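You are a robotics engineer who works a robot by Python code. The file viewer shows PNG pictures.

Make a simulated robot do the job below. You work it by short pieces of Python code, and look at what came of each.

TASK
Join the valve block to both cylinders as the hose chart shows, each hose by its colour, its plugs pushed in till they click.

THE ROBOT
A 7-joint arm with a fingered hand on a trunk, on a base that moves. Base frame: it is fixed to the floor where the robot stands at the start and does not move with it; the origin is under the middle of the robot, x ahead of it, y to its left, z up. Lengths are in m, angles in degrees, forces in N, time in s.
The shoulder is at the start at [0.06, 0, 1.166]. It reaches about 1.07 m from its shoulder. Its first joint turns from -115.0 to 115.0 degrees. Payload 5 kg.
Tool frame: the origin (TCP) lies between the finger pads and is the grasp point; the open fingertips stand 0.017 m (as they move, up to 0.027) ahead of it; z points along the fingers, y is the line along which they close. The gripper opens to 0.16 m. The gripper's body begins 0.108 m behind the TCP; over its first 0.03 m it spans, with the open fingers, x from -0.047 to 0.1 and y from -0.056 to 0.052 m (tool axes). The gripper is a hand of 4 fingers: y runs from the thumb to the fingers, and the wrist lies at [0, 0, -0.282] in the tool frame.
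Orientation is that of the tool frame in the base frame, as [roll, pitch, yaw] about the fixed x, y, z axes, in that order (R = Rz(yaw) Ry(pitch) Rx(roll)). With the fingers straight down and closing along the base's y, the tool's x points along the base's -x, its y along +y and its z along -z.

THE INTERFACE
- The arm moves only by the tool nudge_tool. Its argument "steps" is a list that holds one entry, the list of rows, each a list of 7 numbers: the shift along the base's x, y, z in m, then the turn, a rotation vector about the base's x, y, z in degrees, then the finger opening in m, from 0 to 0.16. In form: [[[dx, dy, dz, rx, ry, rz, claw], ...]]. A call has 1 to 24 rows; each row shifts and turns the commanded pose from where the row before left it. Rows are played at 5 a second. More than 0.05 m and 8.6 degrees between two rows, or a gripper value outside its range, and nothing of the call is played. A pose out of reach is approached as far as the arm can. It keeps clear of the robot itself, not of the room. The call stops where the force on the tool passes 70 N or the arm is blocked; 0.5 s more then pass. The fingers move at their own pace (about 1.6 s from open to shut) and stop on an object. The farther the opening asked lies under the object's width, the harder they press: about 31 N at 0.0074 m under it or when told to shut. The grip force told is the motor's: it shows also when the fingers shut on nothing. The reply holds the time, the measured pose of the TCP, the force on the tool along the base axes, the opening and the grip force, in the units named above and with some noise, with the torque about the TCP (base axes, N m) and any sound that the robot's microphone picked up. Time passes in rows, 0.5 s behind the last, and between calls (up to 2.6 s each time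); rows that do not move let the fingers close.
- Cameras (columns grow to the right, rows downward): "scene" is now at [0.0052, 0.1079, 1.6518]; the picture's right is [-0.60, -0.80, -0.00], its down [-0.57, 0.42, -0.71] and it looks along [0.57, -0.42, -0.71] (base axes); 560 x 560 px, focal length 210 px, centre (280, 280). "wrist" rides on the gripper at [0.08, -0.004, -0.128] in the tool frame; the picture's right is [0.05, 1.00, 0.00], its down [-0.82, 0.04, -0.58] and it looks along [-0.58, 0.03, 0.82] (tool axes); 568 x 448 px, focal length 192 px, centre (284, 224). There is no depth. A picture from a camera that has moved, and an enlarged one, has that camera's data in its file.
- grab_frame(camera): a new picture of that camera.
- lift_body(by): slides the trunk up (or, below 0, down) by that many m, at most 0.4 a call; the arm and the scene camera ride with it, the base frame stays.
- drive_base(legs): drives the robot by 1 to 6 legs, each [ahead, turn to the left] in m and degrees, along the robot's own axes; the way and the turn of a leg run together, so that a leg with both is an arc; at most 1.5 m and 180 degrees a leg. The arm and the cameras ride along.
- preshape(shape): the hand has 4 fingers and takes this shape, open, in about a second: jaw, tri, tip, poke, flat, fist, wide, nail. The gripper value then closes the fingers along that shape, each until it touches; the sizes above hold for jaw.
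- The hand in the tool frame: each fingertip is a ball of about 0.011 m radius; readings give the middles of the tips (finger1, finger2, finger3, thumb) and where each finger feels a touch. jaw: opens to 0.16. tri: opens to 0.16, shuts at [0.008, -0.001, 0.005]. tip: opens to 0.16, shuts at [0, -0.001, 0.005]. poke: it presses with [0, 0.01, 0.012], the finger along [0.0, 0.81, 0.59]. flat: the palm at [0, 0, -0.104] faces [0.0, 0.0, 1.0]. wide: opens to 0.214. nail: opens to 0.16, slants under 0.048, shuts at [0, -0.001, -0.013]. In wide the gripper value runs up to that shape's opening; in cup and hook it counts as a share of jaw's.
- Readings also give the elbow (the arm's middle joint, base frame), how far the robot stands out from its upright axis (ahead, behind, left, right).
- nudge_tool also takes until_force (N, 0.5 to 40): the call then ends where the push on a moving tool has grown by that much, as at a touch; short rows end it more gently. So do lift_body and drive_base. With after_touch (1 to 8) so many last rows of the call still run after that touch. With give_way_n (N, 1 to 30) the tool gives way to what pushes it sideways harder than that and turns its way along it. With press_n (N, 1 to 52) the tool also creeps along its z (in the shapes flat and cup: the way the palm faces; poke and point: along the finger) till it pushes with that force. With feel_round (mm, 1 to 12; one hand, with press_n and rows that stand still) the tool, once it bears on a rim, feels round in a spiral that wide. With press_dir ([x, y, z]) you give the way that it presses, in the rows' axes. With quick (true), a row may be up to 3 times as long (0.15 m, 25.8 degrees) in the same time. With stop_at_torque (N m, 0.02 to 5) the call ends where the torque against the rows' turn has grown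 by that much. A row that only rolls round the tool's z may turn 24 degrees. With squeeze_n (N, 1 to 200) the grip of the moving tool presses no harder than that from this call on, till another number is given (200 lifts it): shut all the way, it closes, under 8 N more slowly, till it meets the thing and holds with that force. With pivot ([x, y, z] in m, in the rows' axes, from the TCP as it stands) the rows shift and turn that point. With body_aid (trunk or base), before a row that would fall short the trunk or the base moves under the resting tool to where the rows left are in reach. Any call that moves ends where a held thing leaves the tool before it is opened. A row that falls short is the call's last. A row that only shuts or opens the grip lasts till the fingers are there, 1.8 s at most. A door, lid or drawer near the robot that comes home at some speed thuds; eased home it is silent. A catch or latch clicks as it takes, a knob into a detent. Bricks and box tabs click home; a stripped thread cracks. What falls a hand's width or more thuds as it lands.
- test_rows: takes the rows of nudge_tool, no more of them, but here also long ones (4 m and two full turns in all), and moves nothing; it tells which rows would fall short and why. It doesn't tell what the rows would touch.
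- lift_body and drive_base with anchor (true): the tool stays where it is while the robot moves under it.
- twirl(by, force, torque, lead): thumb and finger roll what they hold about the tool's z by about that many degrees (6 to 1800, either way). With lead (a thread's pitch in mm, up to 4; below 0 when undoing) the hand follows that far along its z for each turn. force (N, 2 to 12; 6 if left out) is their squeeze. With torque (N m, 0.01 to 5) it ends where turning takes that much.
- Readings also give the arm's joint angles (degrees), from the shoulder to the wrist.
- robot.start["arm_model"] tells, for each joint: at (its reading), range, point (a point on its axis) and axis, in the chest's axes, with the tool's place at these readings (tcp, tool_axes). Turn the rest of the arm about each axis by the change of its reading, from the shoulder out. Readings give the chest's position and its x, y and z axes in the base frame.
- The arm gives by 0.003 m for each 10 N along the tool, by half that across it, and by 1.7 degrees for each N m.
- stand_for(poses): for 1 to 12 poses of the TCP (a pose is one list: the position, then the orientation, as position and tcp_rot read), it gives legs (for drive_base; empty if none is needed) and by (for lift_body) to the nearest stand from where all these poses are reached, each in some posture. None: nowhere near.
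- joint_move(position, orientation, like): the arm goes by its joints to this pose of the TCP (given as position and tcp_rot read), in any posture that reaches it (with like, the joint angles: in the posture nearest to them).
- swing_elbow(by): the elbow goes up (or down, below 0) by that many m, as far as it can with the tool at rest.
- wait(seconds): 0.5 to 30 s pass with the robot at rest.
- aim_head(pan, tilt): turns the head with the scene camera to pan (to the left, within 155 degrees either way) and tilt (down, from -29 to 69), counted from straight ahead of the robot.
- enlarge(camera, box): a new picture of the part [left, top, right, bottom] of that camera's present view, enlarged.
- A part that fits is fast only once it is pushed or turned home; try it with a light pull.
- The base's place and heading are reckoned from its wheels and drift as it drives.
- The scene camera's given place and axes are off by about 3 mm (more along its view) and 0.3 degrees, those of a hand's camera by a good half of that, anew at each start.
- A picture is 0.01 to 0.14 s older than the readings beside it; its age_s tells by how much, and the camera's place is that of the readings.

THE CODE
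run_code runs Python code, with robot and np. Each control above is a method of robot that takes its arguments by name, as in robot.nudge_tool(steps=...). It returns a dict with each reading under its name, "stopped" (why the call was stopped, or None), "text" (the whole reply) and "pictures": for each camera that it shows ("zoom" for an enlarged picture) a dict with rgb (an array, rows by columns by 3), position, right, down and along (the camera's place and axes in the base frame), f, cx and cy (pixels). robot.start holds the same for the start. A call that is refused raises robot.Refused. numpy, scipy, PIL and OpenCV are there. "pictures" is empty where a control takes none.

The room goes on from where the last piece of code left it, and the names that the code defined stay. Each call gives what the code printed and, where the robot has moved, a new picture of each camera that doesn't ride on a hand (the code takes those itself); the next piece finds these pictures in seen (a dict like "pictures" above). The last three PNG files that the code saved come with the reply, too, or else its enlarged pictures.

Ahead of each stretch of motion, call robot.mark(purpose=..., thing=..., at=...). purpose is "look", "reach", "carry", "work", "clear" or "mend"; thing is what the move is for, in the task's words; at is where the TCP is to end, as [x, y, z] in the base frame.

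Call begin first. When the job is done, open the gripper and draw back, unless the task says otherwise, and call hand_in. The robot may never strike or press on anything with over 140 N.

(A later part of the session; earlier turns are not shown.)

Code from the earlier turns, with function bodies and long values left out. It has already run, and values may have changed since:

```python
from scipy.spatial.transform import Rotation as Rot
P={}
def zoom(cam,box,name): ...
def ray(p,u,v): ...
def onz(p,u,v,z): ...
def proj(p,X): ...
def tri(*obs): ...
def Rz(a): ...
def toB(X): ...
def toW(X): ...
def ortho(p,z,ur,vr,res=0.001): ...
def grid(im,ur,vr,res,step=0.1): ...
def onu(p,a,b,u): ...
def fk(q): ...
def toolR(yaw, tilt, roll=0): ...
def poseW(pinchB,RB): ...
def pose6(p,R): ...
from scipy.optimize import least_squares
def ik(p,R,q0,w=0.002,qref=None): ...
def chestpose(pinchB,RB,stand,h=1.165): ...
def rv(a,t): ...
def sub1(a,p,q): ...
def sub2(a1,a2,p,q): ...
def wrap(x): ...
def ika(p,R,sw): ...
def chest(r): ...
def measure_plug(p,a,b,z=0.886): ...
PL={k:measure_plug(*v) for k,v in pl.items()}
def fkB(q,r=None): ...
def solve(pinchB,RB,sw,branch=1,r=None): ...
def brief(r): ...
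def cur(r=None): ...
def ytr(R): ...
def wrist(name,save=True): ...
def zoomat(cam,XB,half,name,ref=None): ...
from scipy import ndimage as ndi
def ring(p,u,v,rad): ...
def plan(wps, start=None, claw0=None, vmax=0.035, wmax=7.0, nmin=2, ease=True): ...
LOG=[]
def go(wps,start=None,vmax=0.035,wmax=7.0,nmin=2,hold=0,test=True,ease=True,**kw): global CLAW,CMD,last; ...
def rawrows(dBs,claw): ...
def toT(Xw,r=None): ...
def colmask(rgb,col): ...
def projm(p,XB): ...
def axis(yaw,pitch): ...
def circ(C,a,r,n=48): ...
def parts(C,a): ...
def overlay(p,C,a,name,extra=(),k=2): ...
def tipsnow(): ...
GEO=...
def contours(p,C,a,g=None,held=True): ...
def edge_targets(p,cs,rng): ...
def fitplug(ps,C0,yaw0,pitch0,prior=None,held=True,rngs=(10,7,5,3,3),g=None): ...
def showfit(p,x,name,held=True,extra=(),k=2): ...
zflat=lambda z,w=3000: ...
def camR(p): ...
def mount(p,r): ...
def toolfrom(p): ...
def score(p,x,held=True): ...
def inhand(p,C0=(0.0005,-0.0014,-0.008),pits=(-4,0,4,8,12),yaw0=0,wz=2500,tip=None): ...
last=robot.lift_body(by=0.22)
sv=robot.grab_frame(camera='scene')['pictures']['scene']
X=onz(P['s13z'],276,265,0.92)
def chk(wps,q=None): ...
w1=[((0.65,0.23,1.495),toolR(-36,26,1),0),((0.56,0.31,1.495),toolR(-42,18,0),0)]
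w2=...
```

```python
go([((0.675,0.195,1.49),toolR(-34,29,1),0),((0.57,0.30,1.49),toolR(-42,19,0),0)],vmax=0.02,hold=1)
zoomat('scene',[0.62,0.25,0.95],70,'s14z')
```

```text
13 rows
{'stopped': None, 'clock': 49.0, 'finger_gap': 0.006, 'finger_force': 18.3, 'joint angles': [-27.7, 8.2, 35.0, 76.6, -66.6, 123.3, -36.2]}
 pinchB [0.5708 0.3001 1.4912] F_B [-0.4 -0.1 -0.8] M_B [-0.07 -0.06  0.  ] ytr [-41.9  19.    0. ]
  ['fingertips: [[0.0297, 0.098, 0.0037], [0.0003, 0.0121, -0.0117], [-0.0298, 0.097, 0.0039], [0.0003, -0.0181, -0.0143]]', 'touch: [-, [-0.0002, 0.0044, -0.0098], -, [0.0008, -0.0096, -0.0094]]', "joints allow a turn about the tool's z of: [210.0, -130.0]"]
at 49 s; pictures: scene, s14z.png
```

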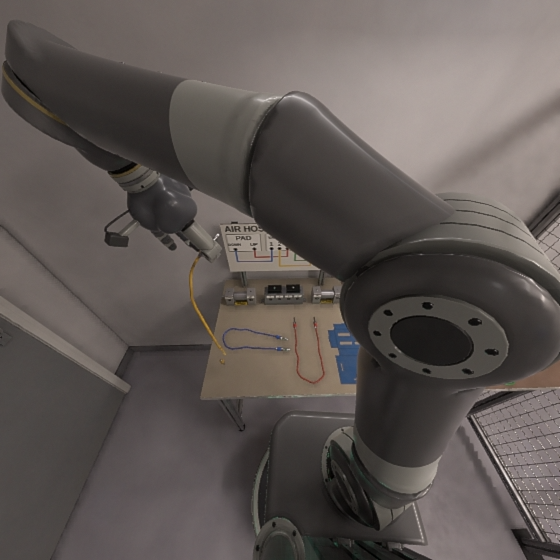

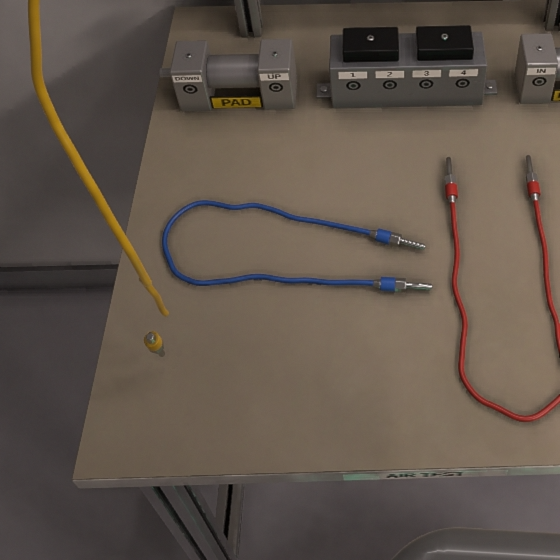

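```python
sv=robot.grab_frame(camera='scene')['pictures']['scene']
zoom('scene',[200,330,250,380],'s14p')
zoom('scene',[170,235,310,405],'s14h')
```

```text
at 52 s; pictures: s14p.png, s14h.png
```

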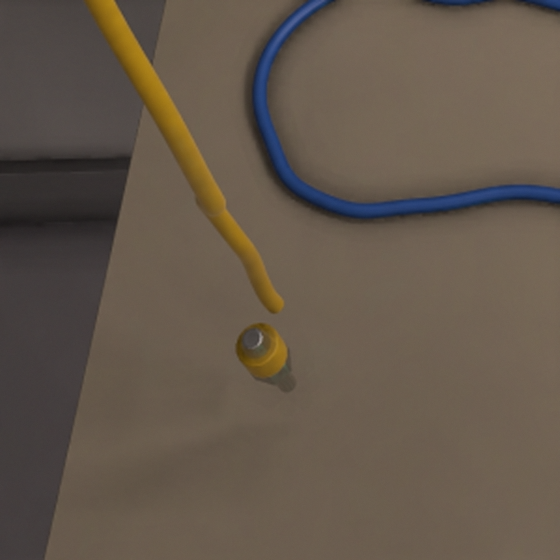

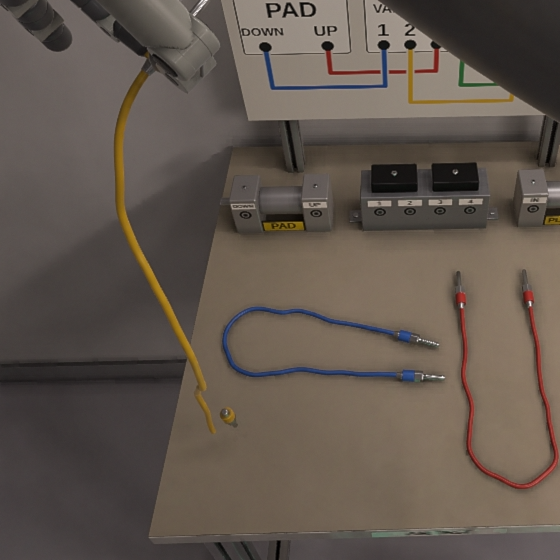

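```python
print(toB(onz(P['s14p'],262,352,0.96)),toB(onz(P['s14h'],228,415,0.96)))
go([((0.56,0.29,1.44),toolR(-45,19,0),0),((0.55,0.22,1.385),toolR(-50,18,0),0),((0.55,0.11,1.32),toolR(-56,16,0),0)],vmax=0.028)
last=robot.lift_body(by=-0.12);brief(last)
zoomat('scene',[0.62,0.2,0.95],85,'s15z')
```

```text
[0.5614 0.3573 0.96  ] [0.5631 0.3544 0.96  ]
12 rows
{'stopped': None, 'clock': 57.7, 'finger_gap': 0.0058, 'finger_force': 18.3, 'joint angles': [-11.4, -12.9, 23.3, 121.2, -35.7, 82.8, -24.0]}
 pinchB [0.551  0.1107 1.3199] F_B [-0.3 -1.  -0.9] M_B [-0.   -0.02 -0.01] ytr [-56.1  16.3   0.1]
  ['fingertips: [[0.0297, 0.098, 0.0037], [0.0003, 0.0121, -0.0117], [-0.0298, 0.097, 0.0039], [0.0003, -0.0181, -0.0143]]', 'touch: [-, [0.0003, 0.0053, -0.0088], -, [-0.0002, -0.0092, -0.0106]]', "joints allow a turn about the tool's z of: [200.0, -150.0]"]
{'stopped': None, 'clock': 59.8, 'finger_gap': 0.0058, 'finger_force': 18.2, 'joint angles': [-10.9, -13.0, 23.9, 121.1, -35.7, 82.9, -24.1]}
 pinchB [0.5504 0.1118 1.2002] F_B [-0.8 -0.2 -0.4] M_B [-0.02 -0.03  0.01] ytr [-56.1  16.4   0. ]
  ['fingertips: [[0.0297, 0.098, 0.0037], [0.0003, 0.0121, -0.0117], [-0.0298, 0.097, 0.0039], [0.0003, -0.0181, -0.0143]]', 'touch: [-, [0.0002, 0.0048, -0.0092], -, [-0.0003, -0.0086, -0.0095]]']
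at 60 s; pictures: scene, s15z.png
```

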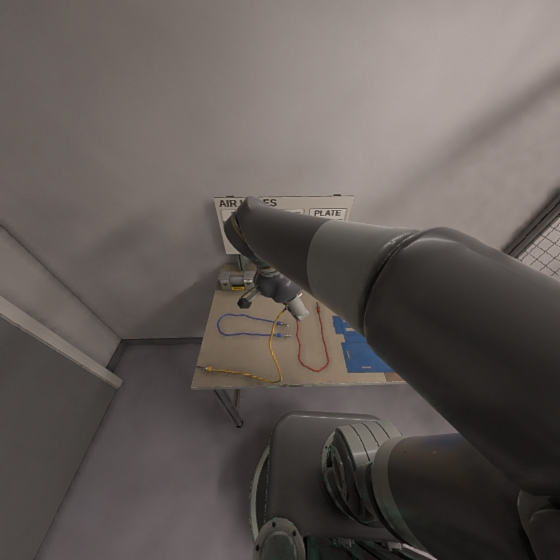

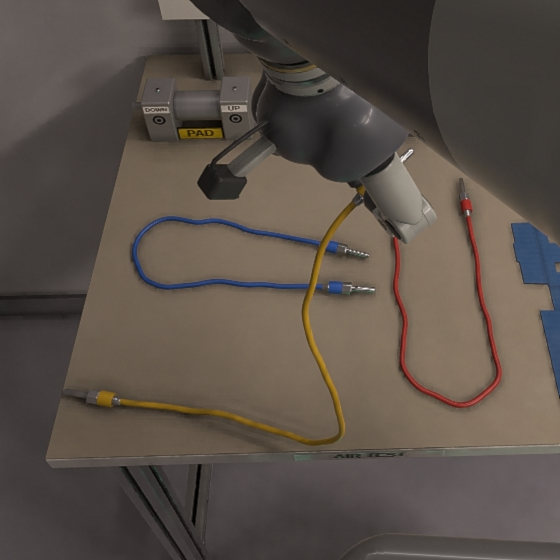

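```python
go([((0.56,-0.05,1.07),toolR(-64,9,2),0),((0.58,-0.205,0.925),toolR(-72,0,5),0)],vmax=0.032)
robot.grab_frame(camera='wrist');w=wrist('w16')
zoomat('wrist',cur()[0]+[0.004,-0.012,0],48,'w16z',w)
x,cT,aT=inhand(P['w16z'],C0=(0.0005,-0.0014,-0.0075))
zoomat('scene',[0.58,0.1,0.89],115,'s16z')
```

```text
15 rows
{'stopped': None, 'clock': 63.3, 'finger_gap': 0.0057, 'finger_force': 18.2, 'joint angles': [20.2, 19.4, -6.1, 131.8, 5.2, 31.0, -68.0]}
 pinchB [ 0.58   -0.2063  0.9229] F_B [ 1.  -0.  -0.1] M_B [-0.02  0.02 -0.02] ytr [-71.9  -0.4   4.7]
  ['fingertips: [[0.0297, 0.098, 0.0037], [0.0003, 0.0121, -0.0117], [-0.0298, 0.097, 0.0039], [0.0003, -0.0181, -0.0143]]', 'touch: [-, [-0.0001, 0.0046, -0.0076], -, [0.0001, -0.0085, -0.0105]]', "joints allow a turn about the tool's z of: [350.0, -160.0]"]
plug in tool [ 0.0002 -0.0015 -0.0071] pitch 4.8 yaw 0.7 res 0.45 score 0.86 
  bench [  0.5808  -0.2058   0.9194 -71.5064   4.514 ] tip [ 0.5964 -0.2525  0.9233]
at 63 s; pictures: scene, w16.png, w16z.png, s16z.png
```

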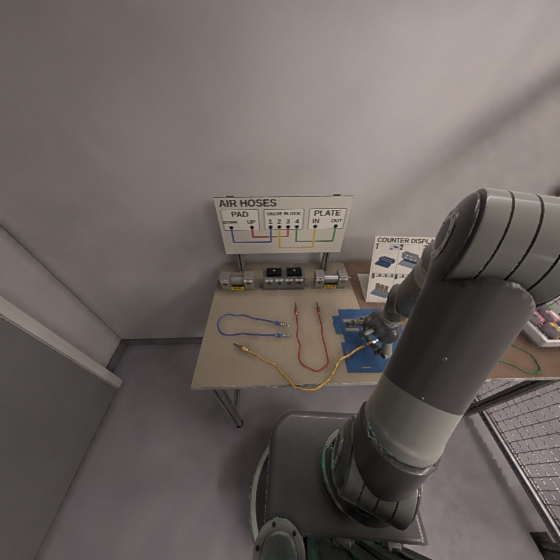

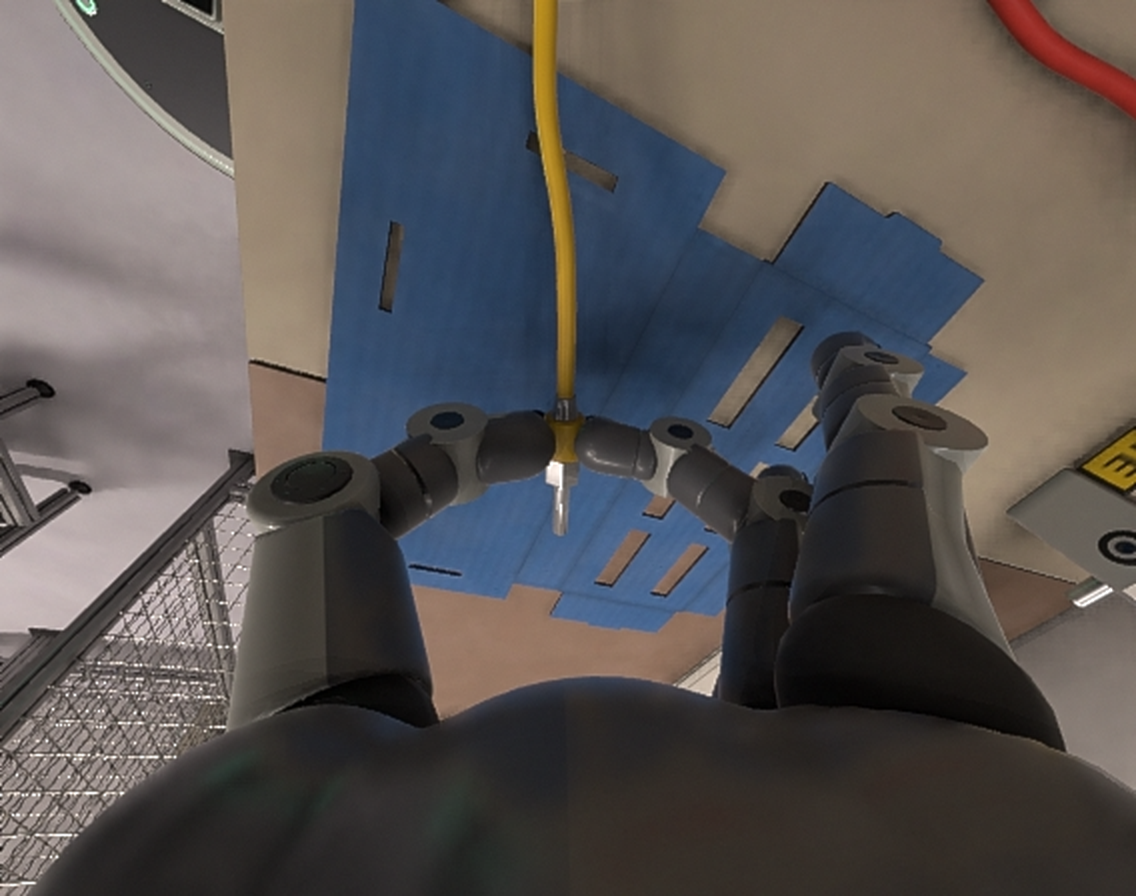

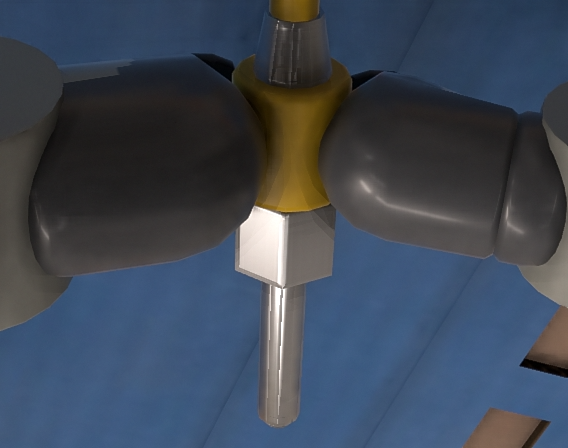

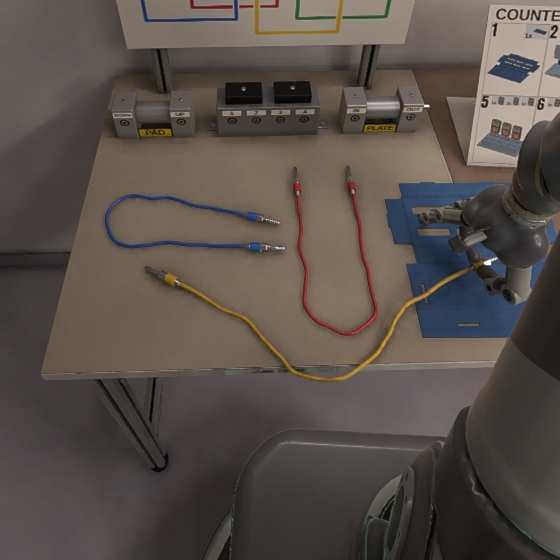

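```python
go([((0.592,-0.212,0.903),toolR(-70,0,4),0),((0.596,-0.214,0.8935),toolR(-70,0,4),0)],vmax=0.01,squeeze_n=6)
robot.mark(purpose='clear',thing='yellow hose plug',at=[float(x) for x in toW([0.60,-0.2,0.95])])
last=robot.nudge_tool(steps=[rawrows([[0,0,0]],0.03)]);CLAW=0.03;brief(last)
robot.grab_frame(camera='wrist');w=wrist('w17',False)
zoomat('wrist',cur()[0]+[0.004,-0.012,0],60,'w17z',w)
sv=robot.grab_frame(camera='scene')['pictures']['scene']
zoomat('scene',[0.67,0.16,0.887],22,'s17b',sv)
```

```text
5 rows
{'stopped': None, 'clock': 64.7, 'finger_gap': 0.0053, 'finger_force': 5.2, 'joint angles': [21.4, 24.7, -4.5, 129.2, 6.9, 26.8, -69.1]}
 pinchB [ 0.5953 -0.2154  0.8959] F_B [-1.1 -0.4  3. ] M_B [ 0.12 -0.18  0.04] ytr [-70.    0.6   4.9]
  ['fingertips: [[0.0298, 0.0995, 0.0025], [-0.0001, 0.0124, -0.0108], [-0.0304, 0.1014, 0.0025], [0.0004, -0.0178, -0.0127]]', 'touch: [[0.0298, 0.0981, 0.011], [0.0, 0.0056, -0.0077], [-0.0299, 0.1004, 0.0118], [0.0006, -0.0084, -0.0091]]', "joints allow a turn about the tool's z of: [330.0, -160.0]"]
{'stopped': None, 'clock': 66.1, 'finger_gap': 0.0295, 'finger_force': 0.0, 'joint angles': [20.7, 25.1, -5.0, 128.8, 6.2, 27.5, -68.6]}
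 pinchB [ 0.5953 -0.2154  0.894 ] F_B [-1.1  0.2  0.6] M_B [-0.    0.03 -0.01] ytr [-70.2   0.1   4.3]
  ['mean force: [-0.04, -0.33, 1.52]', 'fingertips: [[0.0302, 0.1233, -0.0126], [0.0, 0.0248, -0.0107], [-0.0305, 0.1243, -0.0137], [-0.0009, -0.0279, -0.0129]]', "joints allow a turn about the tool's z of: [330.0, -160.0]"]
at 66 s; pictures: scene, w17z.png, s17b.png
```

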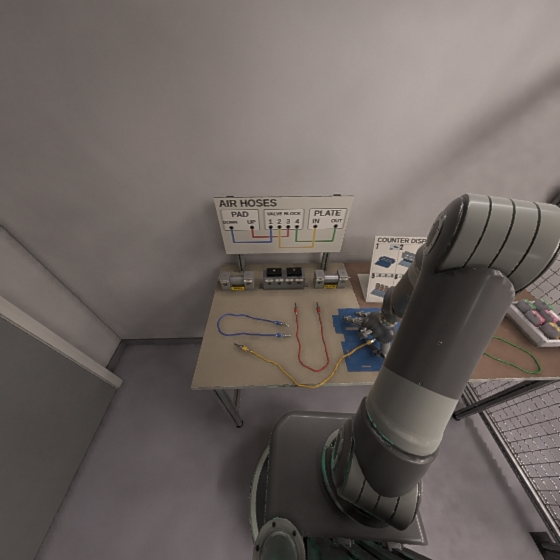

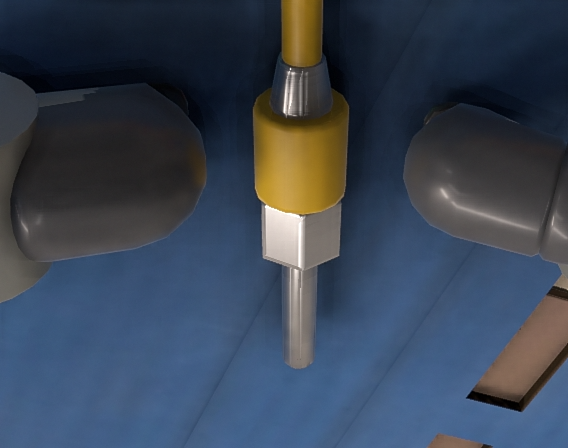

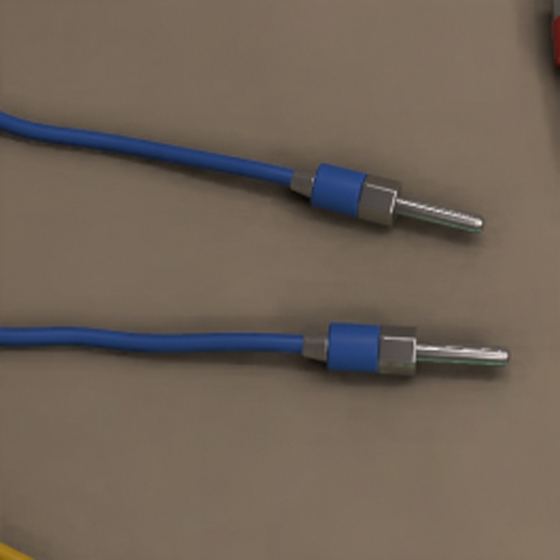

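```python
x,e=fitplug(P['w17z'],(0.596,-0.215,0.889),-70,0,held=False,prior=zflat(0.889));print('yR',x,e);PL['yR']=x
p=P['s17b']
for k,a,b in [('bF',(338,190),(484,224)),('bN',(355,347),(510,354))]:
    A,yw,L=measure_plug(p,a,b,0.887);print(k,A,yw,L);PL[k]=np.r_[A-[0.005,0.001,0],yw,0]
x=PL['bF'];a=axis(x[3],0);pre=x[:3]-a*0.022+[0,0,0.045]
robot.mark(purpose='reach',thing='blue hose plug',at=[float(t) for t in toW(x[:3]-[0,0,0.008])])
p0_,R0_=cur()
go([(p0_+[0,0.003,0.03],R0_,0.03),((0.625,-0.10,0.975),toolR(-78,0,3),0.028),((0.67,0.12,0.97),toolR(x[3]+5,0,3),0.026),(pre,toolR(x[3],0,3),0.026)],vmax=0.04)
robot.grab_frame(camera='wrist');w=wrist('w18')
zoomat('wrist',[0.66,0.16,0.887],80,'w18z',w)
```

```text
yR [  0.597   -0.2155   0.8892 -70.5977   0.9562] 0.5332736646738836
bF [0.7028 0.1413 0.887 ] -106.9479661722275 0.0503235798629659
bN [0.6438 0.1371 0.887 ] -94.59079318915225 0.04953482658356187
13 rows
{'stopped': None, 'clock': 69.1, 'finger_gap': 0.028, 'finger_force': 0.0, 'joint angles': [-30.8, 29.8, -5.9, 111.1, -9.3, 43.1, 25.1]}
 pinchB [0.7052 0.1611 0.9322] F_B [-0.2 -0.4 -0.1] M_B [-0.04 -0.01 -0.02] ytr [-106.7    0.2    2.8]
  ['fingertips: [[0.03, 0.1251, -0.0146], [-0.0002, 0.0238, -0.0118], [-0.0295, 0.1251, -0.0148], [-0.0007, -0.0262, -0.0132]]', "joints allow a turn about the tool's z of: [240.0, -230.0]"]
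at 69 s; pictures: scene, w18.png, w18z.png
```

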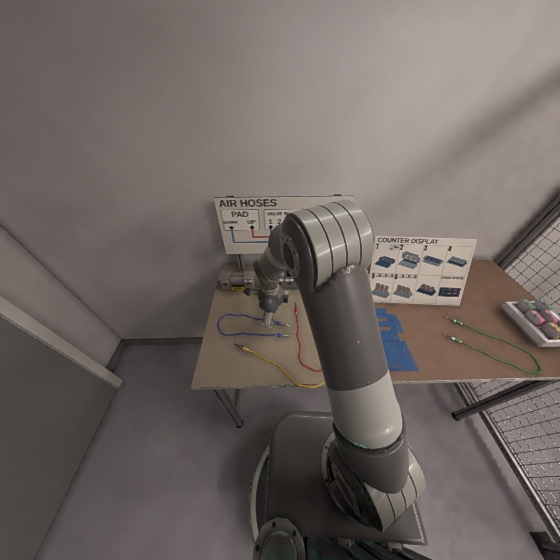

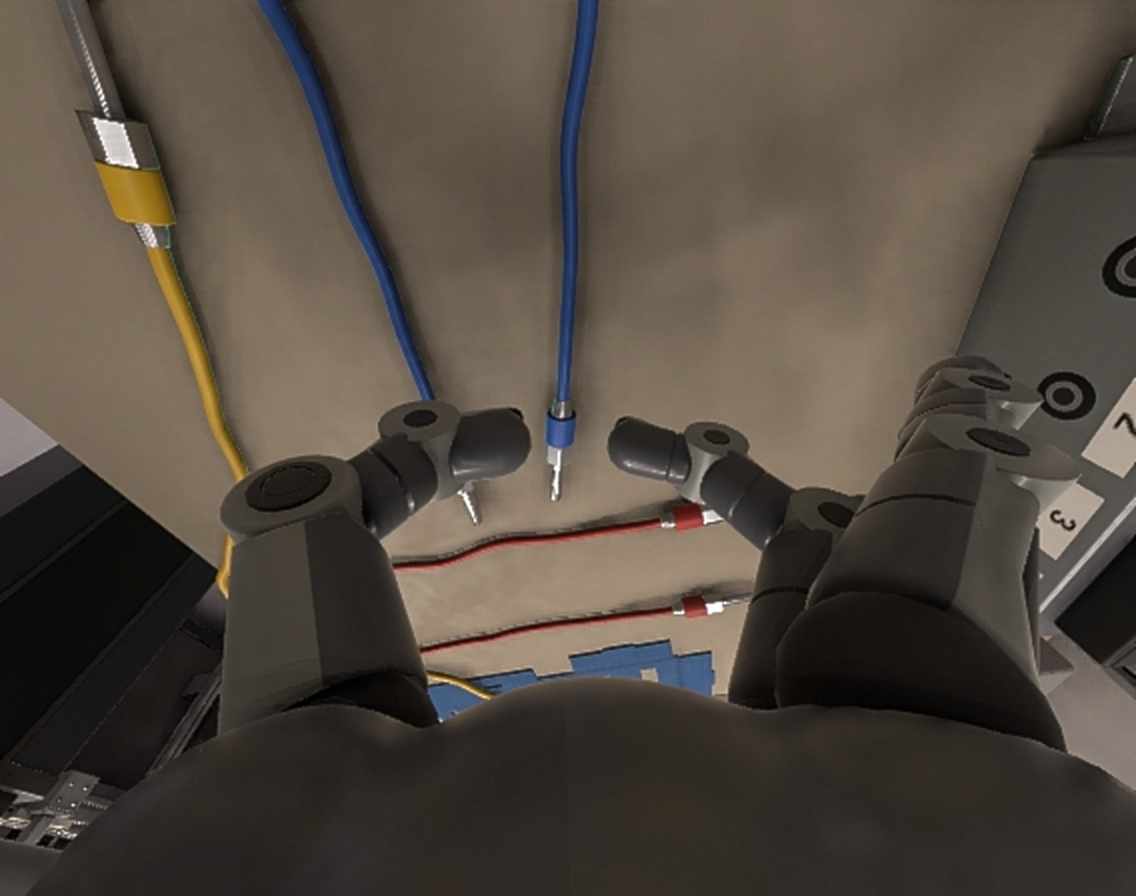

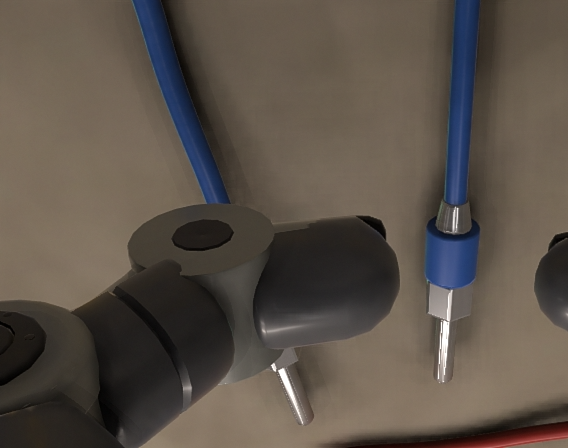

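```python
def findplug(x0,name,z=0.887,half=48):
    w=robot.grab_frame(camera='wrist')['pictures']['wrist']
    p=zoomat('wrist',np.array(x0[:3])+axis(x0[3],0)*0.014,half,name,w)
    best=None
    for da in(-0.005,0,0.005):
      for dl in (-0.004,0,0.004):
        x,e=fitplug(p,np.array(x0[:3])+axis(x0[3],0)*da+axis(x0[3]+90,0)*dl,x0[3],0,held=False,prior=zflat(z,4000),rngs=(16,10,6,4,3));sc=score(p,x,False)
        if best is None or sc>best[0]: best=(sc,x,e)
    print('plug',best[1],'score %.2f res %.2f'%(best[0],best[2]));showfit(p,best[1],name,False,k=1);return best[1]
x=findplug(PL['bF'],'w18p')
```

```text
code39:11: RuntimeWarning: invalid value encountered in sqrt
  X=C+a*s_;n,t,D=frame(X);k=g['rst']/D;pts.append(X+g['rst']*(n*k+sg*t*np.sqrt(1-k*k)))
code39:20: RuntimeWarning: invalid value encountered in sqrt
  X=C+a*s_;n,t,D=frame(X);k=g['rs']/D;pts.append(X+g['rs']*(n*k+sg*t*np.sqrt(1-k*k)))
plug [   0.7022    0.1394    0.8871 -107.9056   -0.1188] score 0.77 res 0.81
at 69 s; pictures: w18p.png
```

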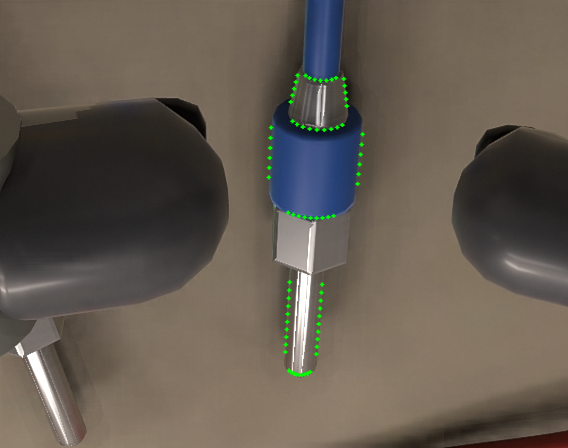

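```python
import warnings;warnings.filterwarnings('ignore')
PINCH=np.array([0,-0.0012,-0.0085])
def touchdown(x,back=0.002,slide=0.0,roll=3,zt=0.8881,claw=0.026):
    global last,CLAW
    a=axis(x[3],0);RB=toolR(x[3],0,roll);g=np.array([x[0],x[1],zt+0.004])-a*back
    wps=([(g-a*slide+[0,0,0.002],RB,claw)] if slide else [])+[(g,RB,claw)]
    rows=plan(wps,vmax=0.009,nmin=4)+rawrows([[0,0,-0.0012]]*7,claw)
    last=robot.nudge_tool(steps=[rows],until_force=2.5);CLAW=claw;brief(last)
def pinch(sq=5):
    global last,CLAW
    last=robot.nudge_tool(steps=[rawrows([[0,0,0]]*4,0.0)],squeeze_n=sq,press_n=3);CLAW=0.0;brief(last)
def handpic(name,half=48):
    robot.grab_frame(camera='wrist');w=robot.grab_frame(camera='wrist')['pictures']['wrist'];P[name+'_full']=w
    t,R=toolfrom(w);return zoomat('wrist',t+R@np.array([-0.016,-0.0012,-0.0085]),half,name,w)
touchdown(x,back=0.002,slide=0.012)
p=handpic('w19z',60)
```

```text
{'stopped': "stopped in row 13: the force on the tool changed by as much as was asked; the commanded pose now lies on the row's line, as far along as the tool got", 'clock': 72.7, 'finger_gap': 0.0277, 'finger_force': 0.1, 'joint angles': [-28.8, 33.3, -5.7, 113.7, -6.6, 35.4, 26.0]}
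 pinchB [0.7029 0.1425 0.8884] F_B [1.1 0.4 1.7] M_B [0.06 0.04 0.  ] ytr [-107.7   -0.2    3.2]
  ['fingertips: [[0.03, 0.1251, -0.0146], [-0.0002, 0.0238, -0.0118], [-0.0295, 0.1251, -0.0148], [-0.0001, -0.0261, -0.0146]]', 'touch: [-, -, -, [-0.0005, -0.0265, -0.0019]]', "joints allow a turn about the tool's z of: [230.0, -240.0]", "stopped in row 13: the force on the tool changed by as much as was asked; the commanded pose now lies on the row's line, as far along as the tool got"]
at 73 s; pictures: scene, w19z.png
```

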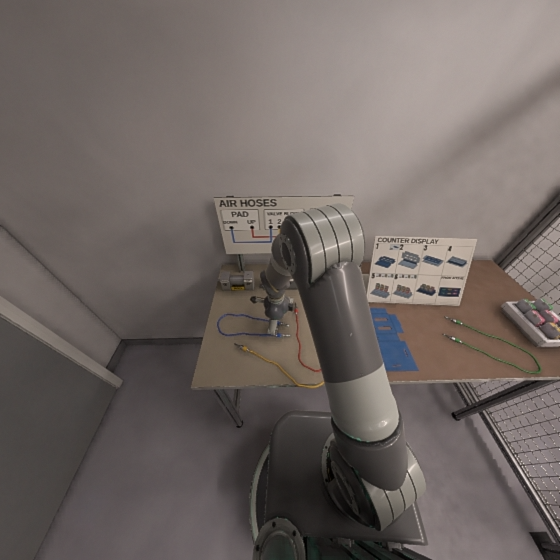

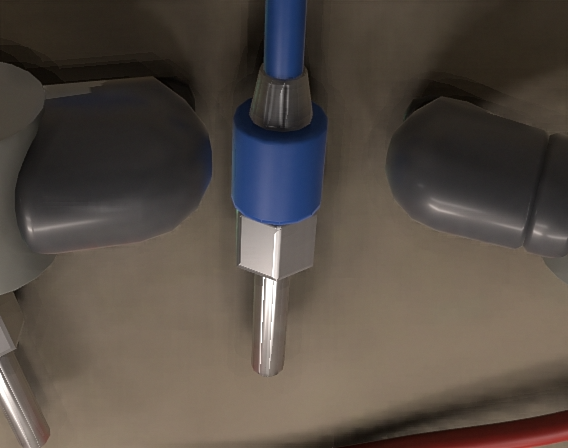

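```python
x,e=fitplug(p,x[:3],x[3],0,held=False,prior=zflat(0.887,1000));t,R=toolfrom(p);print(x,R.T@(x[:3]-t),t,cur()[0])
RB=cur()[1]
rows=rawrows([RB[:,1]*-0.0022*np.array([1,1,0])],0.0)+rawrows([[0,0,0]]*3,0.0)
last=robot.nudge_tool(steps=[rows],squeeze_n=5,press_n=3);CLAW=0.0;brief(last)
robot.mark(purpose='carry',thing='blue hose plug to PAD DOWN',at=[float(t) for t in toW([0.876,0.383,0.9185])])
rows=rawrows([[0,0,0.004],[0,0,0.008],[0.002,0.001,0.008],[0.004,0.003,0.008],[0.004,0.003,0.008]],0.0)
last=robot.nudge_tool(steps=[rows],squeeze_n=9);brief(last)
p=handpic('w20z');x,cT,aT=inhand(p,C0=(-0.002,-0.0014,-0.008));showfit(p,x,'w20z',k=1)
```

```text
[   0.7022    0.1394    0.8864 -107.0873   -0.0734] [-0.0031 -0.0021 -0.0076] [0.7055 0.1416 0.8789] [0.7029 0.1425 0.8884]
{'stopped': None, 'clock': 74.1, 'finger_gap': 0.0102, 'finger_force': 4.9, 'joint angles': [-29.0, 33.1, -5.8, 114.0, -6.6, 35.2, 26.2]}
 pinchB [0.7011 0.143  0.8874] F_B [ 0.1 -0.3 -0.6] M_B [0.   0.02 0.01] ytr [-107.7   -0.2    3.3]
  ['mean force: [0.12, -0.3, 0.67]', 'fingertips: [[0.0305, 0.1222, -0.0134], [0.0003, 0.0151, -0.0117], [-0.0297, 0.1222, -0.0132], [0.0001, -0.0173, -0.014]]', 'touch: [-, [0.0003, 0.0066, -0.0085], -, [-0.0002, -0.0075, -0.0103]]', "joints allow a turn about the tool's z of: [230.0, -240.0]"]
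{'stopped': None, 'clock': 75.6, 'finger_gap': 0.008, 'finger_force': 9.0, 'joint angles': [-29.8, 30.3, -6.3, 111.6, -8.7, 41.4, 25.3]}
 pinchB [0.7106 0.1502 0.9247] F_B [ 0.3 -0.1 -0.2] M_B [-0.06  0.04 -0.04] ytr [-107.7   -0.1    3.3]
  ['fingertips: [[0.0293, 0.0999, 0.0031], [-0.0003, 0.0144, -0.0118], [-0.0299, 0.0973, 0.0026], [0.0001, -0.0173, -0.014]]', 'touch: [-, [0.0003, 0.0057, -0.0096], -, [0.0001, -0.0085, -0.0107]]', "joints allow a turn about the tool's z of: [230.0, -230.0]"]
plug in tool [-0.0023 -0.0006 -0.0081] pitch 2.9 yaw 0.1 res 0.39 score 0.87 
  bench [   0.7106    0.1471    0.9237 -107.81      2.815 ] tip [0.6956 0.1002 0.9261]
at 76 s; pictures: scene, w20z.png
```

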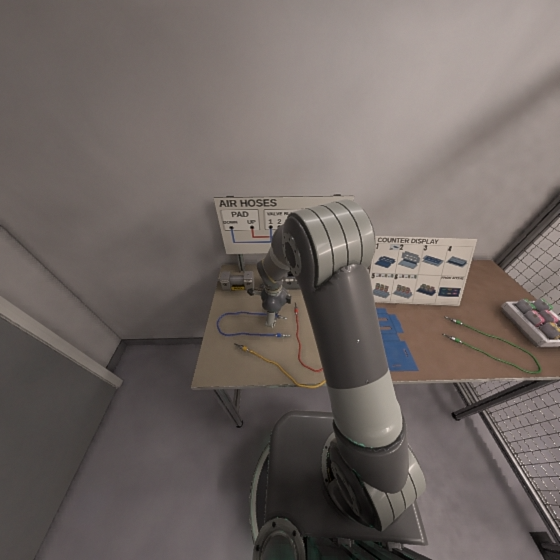

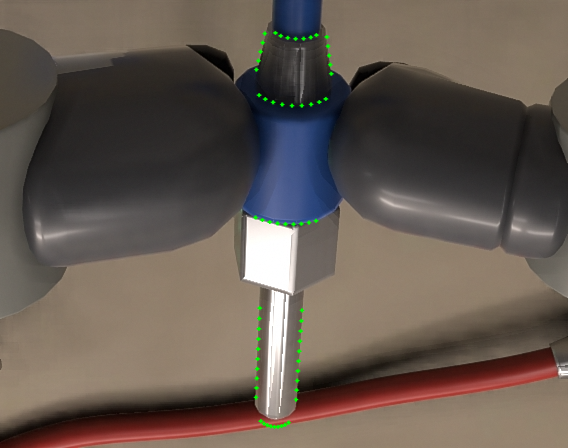

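```python
PORT={k:np.array([0.895,v,0.9275]) for k,v in dict(DOWN=0.3840,UP=0.2738,**{'1':0.1738,'2':0.1265,'3':0.0792,'4':0.0319},IN=-0.0688,OUT=-0.1798).items()}
go([((0.745,0.19,0.985),toolR(-85,0,3),0),((0.785,0.30,0.99),toolR(-38,0,3),0),((0.815,0.375,0.95),toolR(-4,0,3),0),((0.832,0.384,0.9285),toolR(0,-1,3),0)],vmax=0.03,squeeze_n=18)
p=handpic('w21z');x,cT,aT=inhand(p,C0=(-0.002,-0.001,-0.008));showfit(p,x,'w21z',k=1)
zoomat('wrist',[0.88,0.384,0.9275],40,'w21p',P['w21z_full'])
zoomat('scene',[0.70,0.22,0.89],80,'s21z')
```

```text
18 rows
{'stopped': None, 'clock': 79.7, 'finger_gap': 0.0064, 'finger_force': 18.2, 'joint angles': [-28.7, 60.0, 17.7, 56.3, -35.0, 76.3, -72.5]}
 pinchB [0.8316 0.3836 0.9279] F_B [-1.2 -0.9 -0.5] M_B [ 0.02  0.01 -0.03] ytr [-0.3 -1.   3. ]
  ['fingertips: [[0.0301, 0.0939, 0.0029], [0.0001, 0.013, -0.0116], [-0.0305, 0.0956, 0.0034], [0.0004, -0.0173, -0.0137]]', 'touch: [-, [-0.0004, 0.0058, -0.0089], -, [0.0004, -0.008, -0.0099]]', "joints allow a turn about the tool's z of: [290.0, -110.0]"]
plug in tool [-0.0031 -0.0004 -0.0065] pitch 2.5 yaw -0.1 res 0.56 score 0.81 
  bench [ 0.8347  0.3838  0.9265 -0.4082  1.5947] tip [0.884  0.3834 0.9279]
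at 80 s; pictures: scene, w21z.png, w21p.png, s21z.png
```

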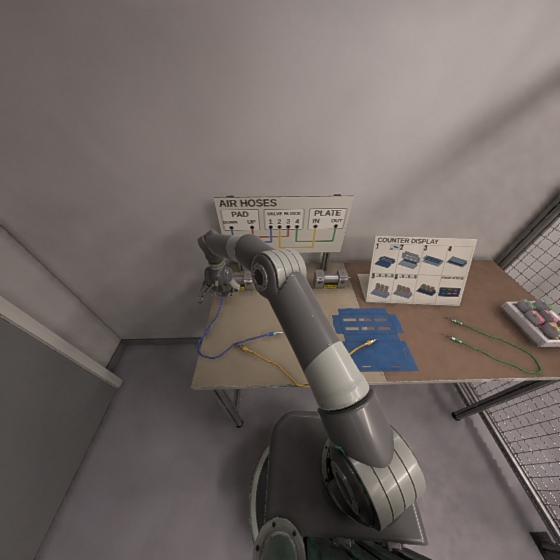

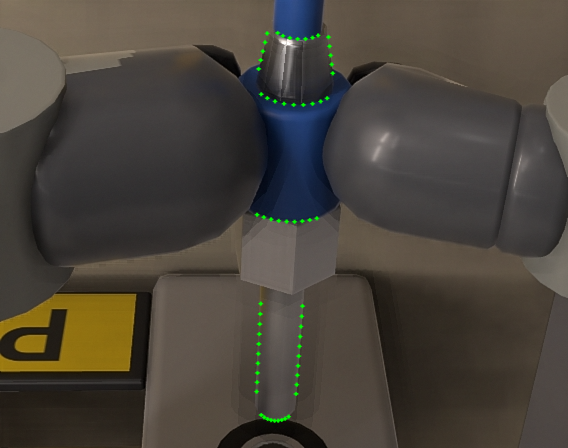

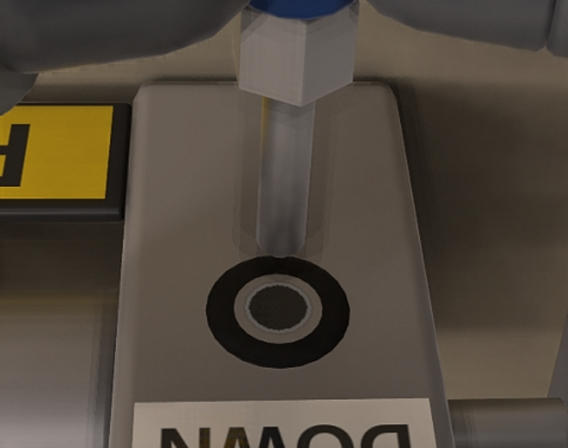

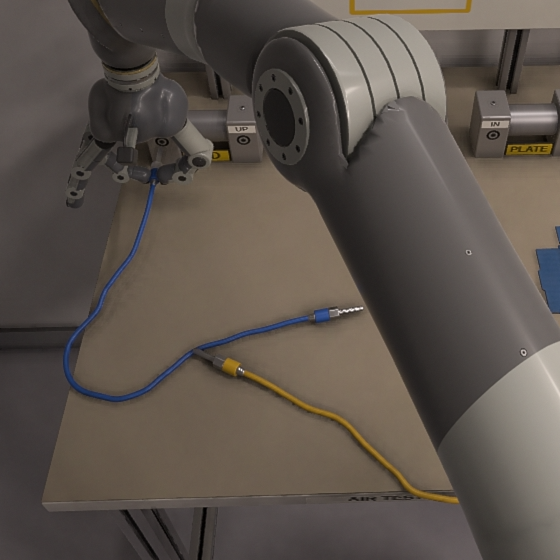

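```python
def ringpts(Cn,r,a0=0,a1=360,n=72):
    t=np.radians(np.linspace(a0,a1,n,endpoint=False));return np.array(Cn)+r*np.c_[0*t,np.cos(t),np.sin(t)]
def ring_targets(p,Cn,r,rng):
    g=ndi.gaussian_filter(p['rgb'].astype(float).mean(2),0.8)
    uv=projm(p,ringpts(Cn,r));c=projm(p,np.array(Cn));tg=np.roll(uv,-1,0)-np.roll(uv,1,0);tg/=np.linalg.norm(tg,axis=1)[:,None];nn=np.c_[-tg[:,1],tg[:,0]]
    nn*=np.sign(((uv-c)*nn).sum(1))[:,None]
    ds=np.arange(-rng-1,rng+1.01,0.125);S=uv[:,None,:]+nn[:,None,:]*ds[None,:,None]
    V=ndi.map_coordinates(g,[S[...,1]-.5,S[...,0]-.5],order=3,mode='nearest');gr=V[:,16:]-V[:,:-16];dd=ds[8:-8];i=gr.argmax(1)
    return uv+nn*dd[i][:,None],nn,np.clip(gr.max(1)/15,0,1)
def fitring(ps,C0,r0,free_r=False,ufix=None,rngs=(12,7,4,2.5)):
    x=np.r_[C0,r0]
    for rng in rngs:
        tg=[ring_targets(p,x[:3],x[3],rng) for p in ps]
        def f(y):
            r=[((projm(p,ringpts(y[:3],y[3]))-T_)*N_).sum(1)*W_ for p,(T_,N_,W_) in zip(ps,tg)]
            r.append([0 if free_r else (y[3]-r0)*1e6,0 if ufix is None else (y[0]-ufix)*1e5]);return np.concatenate(r)
        s_=least_squares(f,x,x_scale=1e-3,loss='cauchy',f_scale=0.5);x=s_.x
    return x,float(np.median(np.abs(s_.fun)))
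for n,uv,k in [('w2a',(144,212),'UP'),('w3p',(293,230),'UP'),('w7q',(289,235),'UP'),('w21p',(278,309),'DOWN')]:
    C0=onu(P[n],*uv,0.895);print(n,fitring([P[n]],C0,0.0105,True,0.895))
print('joint 2a,3p',fitring([P['w2a'],P['w3p']],(0.893,0.2735,0.9287),0.0105,True))
```

```text
w2a (array([0.895 , 0.2732, 0.9267, 0.0094]), 0.008520138966164211)
w3p (array([0.895 , 0.2744, 0.9274, 0.0094]), 0.1236068495156698)
w7q (array([0.895 , 0.274 , 0.9283, 0.0094]), 0.12630838013930112)
w21p (array([0.895 , 0.3835, 0.9286, 0.0095]), 0.12769956778531244)
joint 2a,3p (array([0.893 , 0.2731, 0.9283, 0.0093]), 0.22331877732919897)
at 80 s; pictures: none, as the robot has not moved
```

```python
def campose(p):
    t,R=toolfrom(p);return t+R@PINCH,R
def aligned(R,aT):
    a=R@aT;ax=np.cross(a,[1.,0,0]);return Rot.from_rotvec(ax/np.linalg.norm(ax)*np.arctan2(np.linalg.norm(ax),a[0])).as_matrix()@R
def pinch_for(tip,R,cT,aT): return np.array(tip)-R@(cT+GEO['tip']*aT-PINCH)
def feed(p,cT,aT,port,depth=0.009,f=4,step=0.0025,gap=0.004):
    global last
    st=campose(p);R=aligned(st[1],aT)
    rows=plan([(pinch_for(port-[gap,0,0],R,cT,aT),R,0)],start=st,vmax=0.004,wmax=2,nmin=2,ease=False)
    n=int(np.ceil((depth+gap)/step));rows+=rawrows([[(depth+gap)/n,0,0]]*n,0.0)
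    last=robot.nudge_tool(steps=[rows],until_force=f);LOG.append(last);brief(last)
robot.mark(purpose='work',thing='blue hose plug into PAD DOWN',at=[float(t) for t in toW([0.873,0.3835,0.92])])
feed(p,cT,aT,np.array([0.8955,0.3835,0.9278]))
p=handpic('w22z');print(campose(p)[0])
```

```text
{'stopped': None, 'clock': 81.7, 'finger_gap': 0.0062, 'finger_force': 18.3, 'joint angles': [-29.3, 65.0, 16.9, 46.0, -36.6, 84.4, -78.3]}
 pinchB [0.8513 0.3827 0.9287] F_B [-0.3  0.5  0. ] M_B [-0.02 -0.02  0.04] ytr [ 0.1 -2.4  2.7]
  ['fingertips: [[0.0301, 0.0939, 0.0029], [0.0001, 0.013, -0.0116], [-0.0305, 0.0956, 0.0034], [0.0004, -0.0173, -0.0137]]', 'touch: [-, [0.0, 0.0058, -0.0093], -, [-0.0007, -0.0075, -0.01]]', "joints allow a turn about the tool's z of: [270.0, -100.0]"]
[0.8509 0.3835 0.9296]
at 82 s; pictures: scene, w22z.png
```

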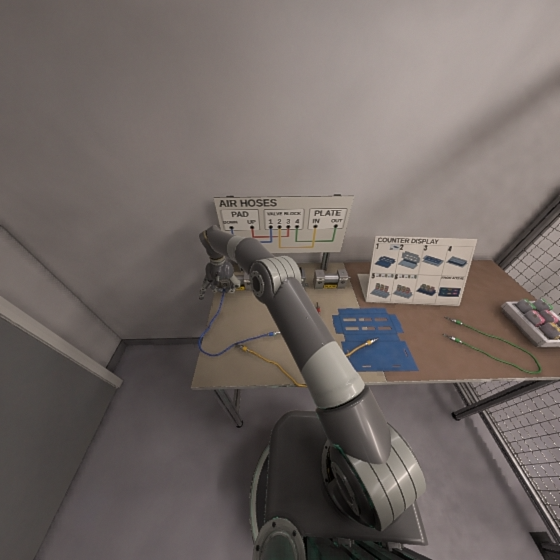

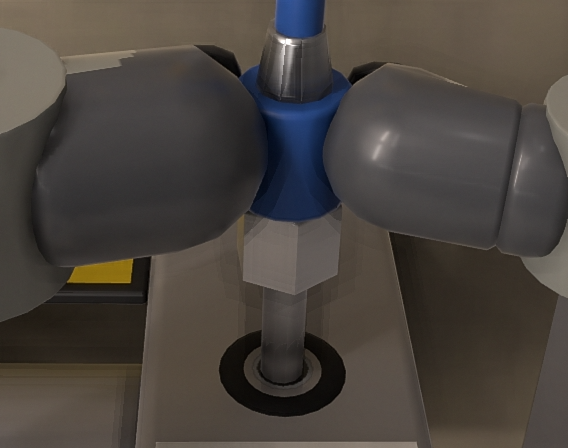

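```python
rows=rawrows([[0.003,0,0]]*4+[[0.002,0,0]]*7,0.0)
last=robot.nudge_tool(steps=[rows],until_force=24);LOG.append(last);brief(last)
p=handpic('w23z');print(campose(p)[0])
```

```text
{'stopped': None, 'clock': 84.3, 'finger_gap': 0.0058, 'finger_force': 17.9, 'joint angles': [-30.7, 71.3, 15.4, 33.0, -38.7, 92.5, -83.8]}
 pinchB [0.8745 0.3837 0.9299] F_B [-13.8  -2.4   1.1] M_B [ 0.05 -0.15 -0.03] ytr [-0.1 -2.7  2.7]
  ['fingertips: [[0.0301, 0.0939, 0.0029], [0.0001, 0.013, -0.0116], [-0.0305, 0.0956, 0.0034], [0.0004, -0.0173, -0.0137]]', 'touch: [-, [0.0012, 0.0053, -0.0084], -, [0.0002, -0.0081, -0.0093]]', "joints allow a turn about the tool's z of: [270.0, -90.0]", 'heard: snap']
[0.8744 0.3842 0.9307]
at 84 s; pictures: scene, w23z.png
```

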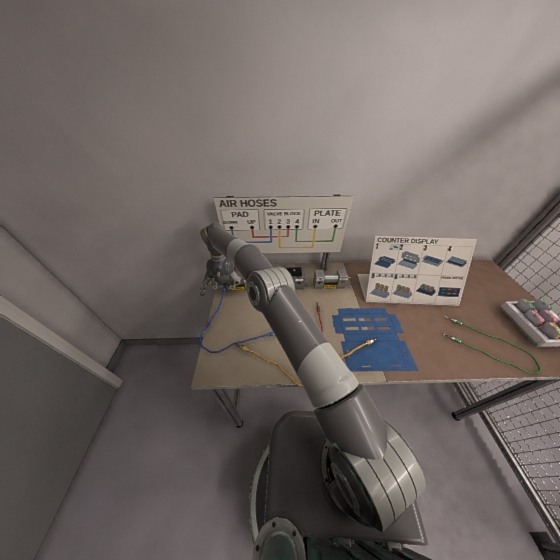

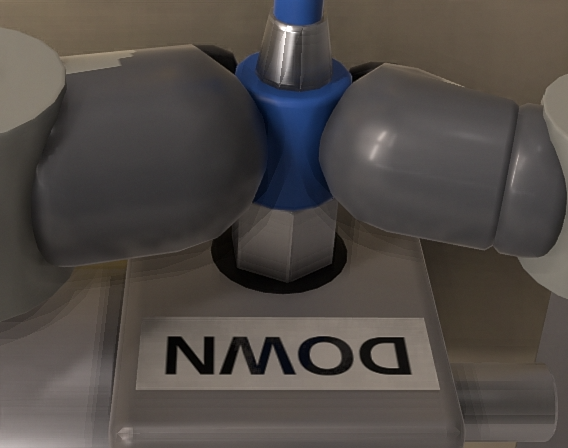

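```python
rows=rawrows([[-0.002,0,0],[-0.0015,0,0],[-0.001,0,0],[0,0,0],[0,0,0]],0.0)
last=robot.nudge_tool(steps=[rows]);brief(last)
p=handpic('w24z');print(campose(p)[0])
```

```text
{'stopped': None, 'clock': 85.3, 'finger_gap': 0.0059, 'finger_force': 18.0, 'joint angles': [-30.4, 70.2, 15.6, 35.0, -38.4, 91.1, -83.0]}
 pinchB [0.8738 0.3833 0.931 ] F_B [-2.5 -0.1  0.9] M_B [-0.03 -0.06 -0.05] ytr [-0.1 -2.4  2.8]
  ['mean force: [-1.85, 1.35, 0.37]', 'fingertips: [[0.0301, 0.0939, 0.0029], [0.0001, 0.013, -0.0116], [-0.0305, 0.0956, 0.0034], [0.0004, -0.0173, -0.0137]]', 'touch: [-, [0.0016, 0.0061, -0.0082], -, [0.0006, -0.0074, -0.0096]]', "joints allow a turn about the tool's z of: [270.0, -90.0]"]
[0.8743 0.3832 0.9306]
at 85 s; pictures: scene, w24z.png
```

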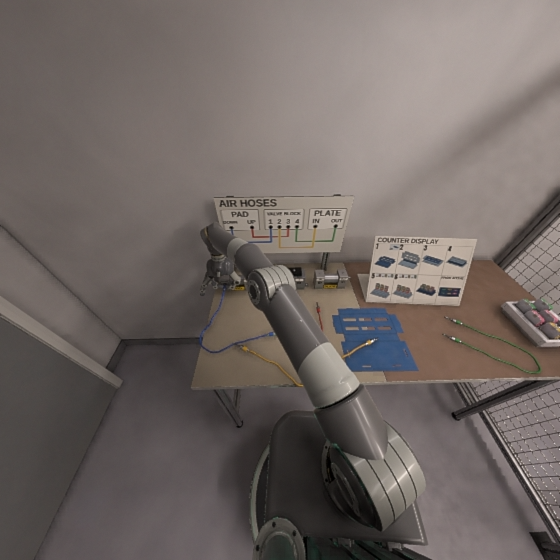

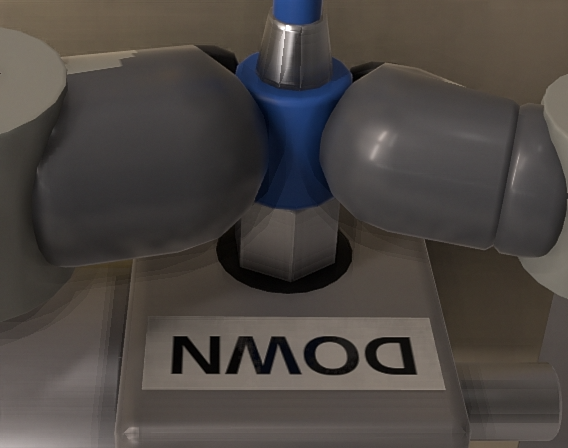

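```python
rows=rawrows([[-0.002,0,0],[-0.0015,0,0],[0,0,0],[0,0,0]],0.0)
last=robot.nudge_tool(steps=[rows]);brief(last)
p=handpic('w25z');print(campose(p)[0])
```

```text
{'stopped': None, 'clock': 86.2, 'finger_gap': 0.006, 'finger_force': 17.9, 'joint angles': [-30.3, 69.8, 15.7, 35.8, -38.3, 90.6, -82.7]}
 pinchB [0.8735 0.3829 0.9311] F_B [ 3.8  1.3 -0.9] M_B [0.02 0.02 0.01] ytr [-0.1 -2.4  2.7]
  ['mean force: [3.77, 0.25, -0.2]', 'fingertips: [[0.0301, 0.0939, 0.0029], [0.0001, 0.013, -0.0116], [-0.0305, 0.0956, 0.0034], [-0.0003, -0.0153, -0.014]]', 'touch: [-, [0.0007, 0.0057, -0.0089], -, [-0.0004, -0.0083, -0.0085]]', "joints allow a turn about the tool's z of: [270.0, -90.0]"]
[0.8741 0.3828 0.9307]
at 86 s; pictures: scene, w25z.png
```

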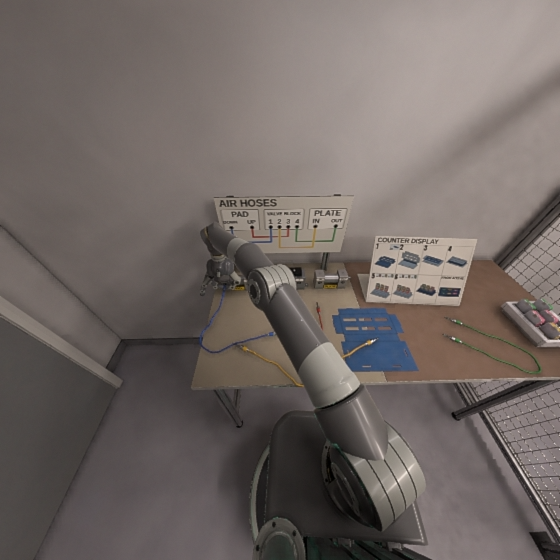

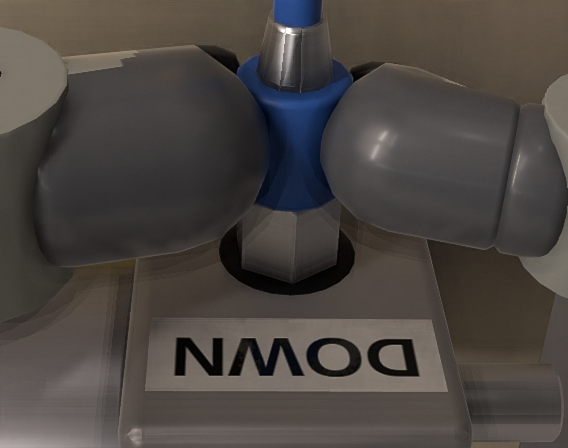

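```python
zoomat('scene',[0.62,0.24,0.887],34,'s25b')
```

```text
at 86 s; pictures: s25b.png
```

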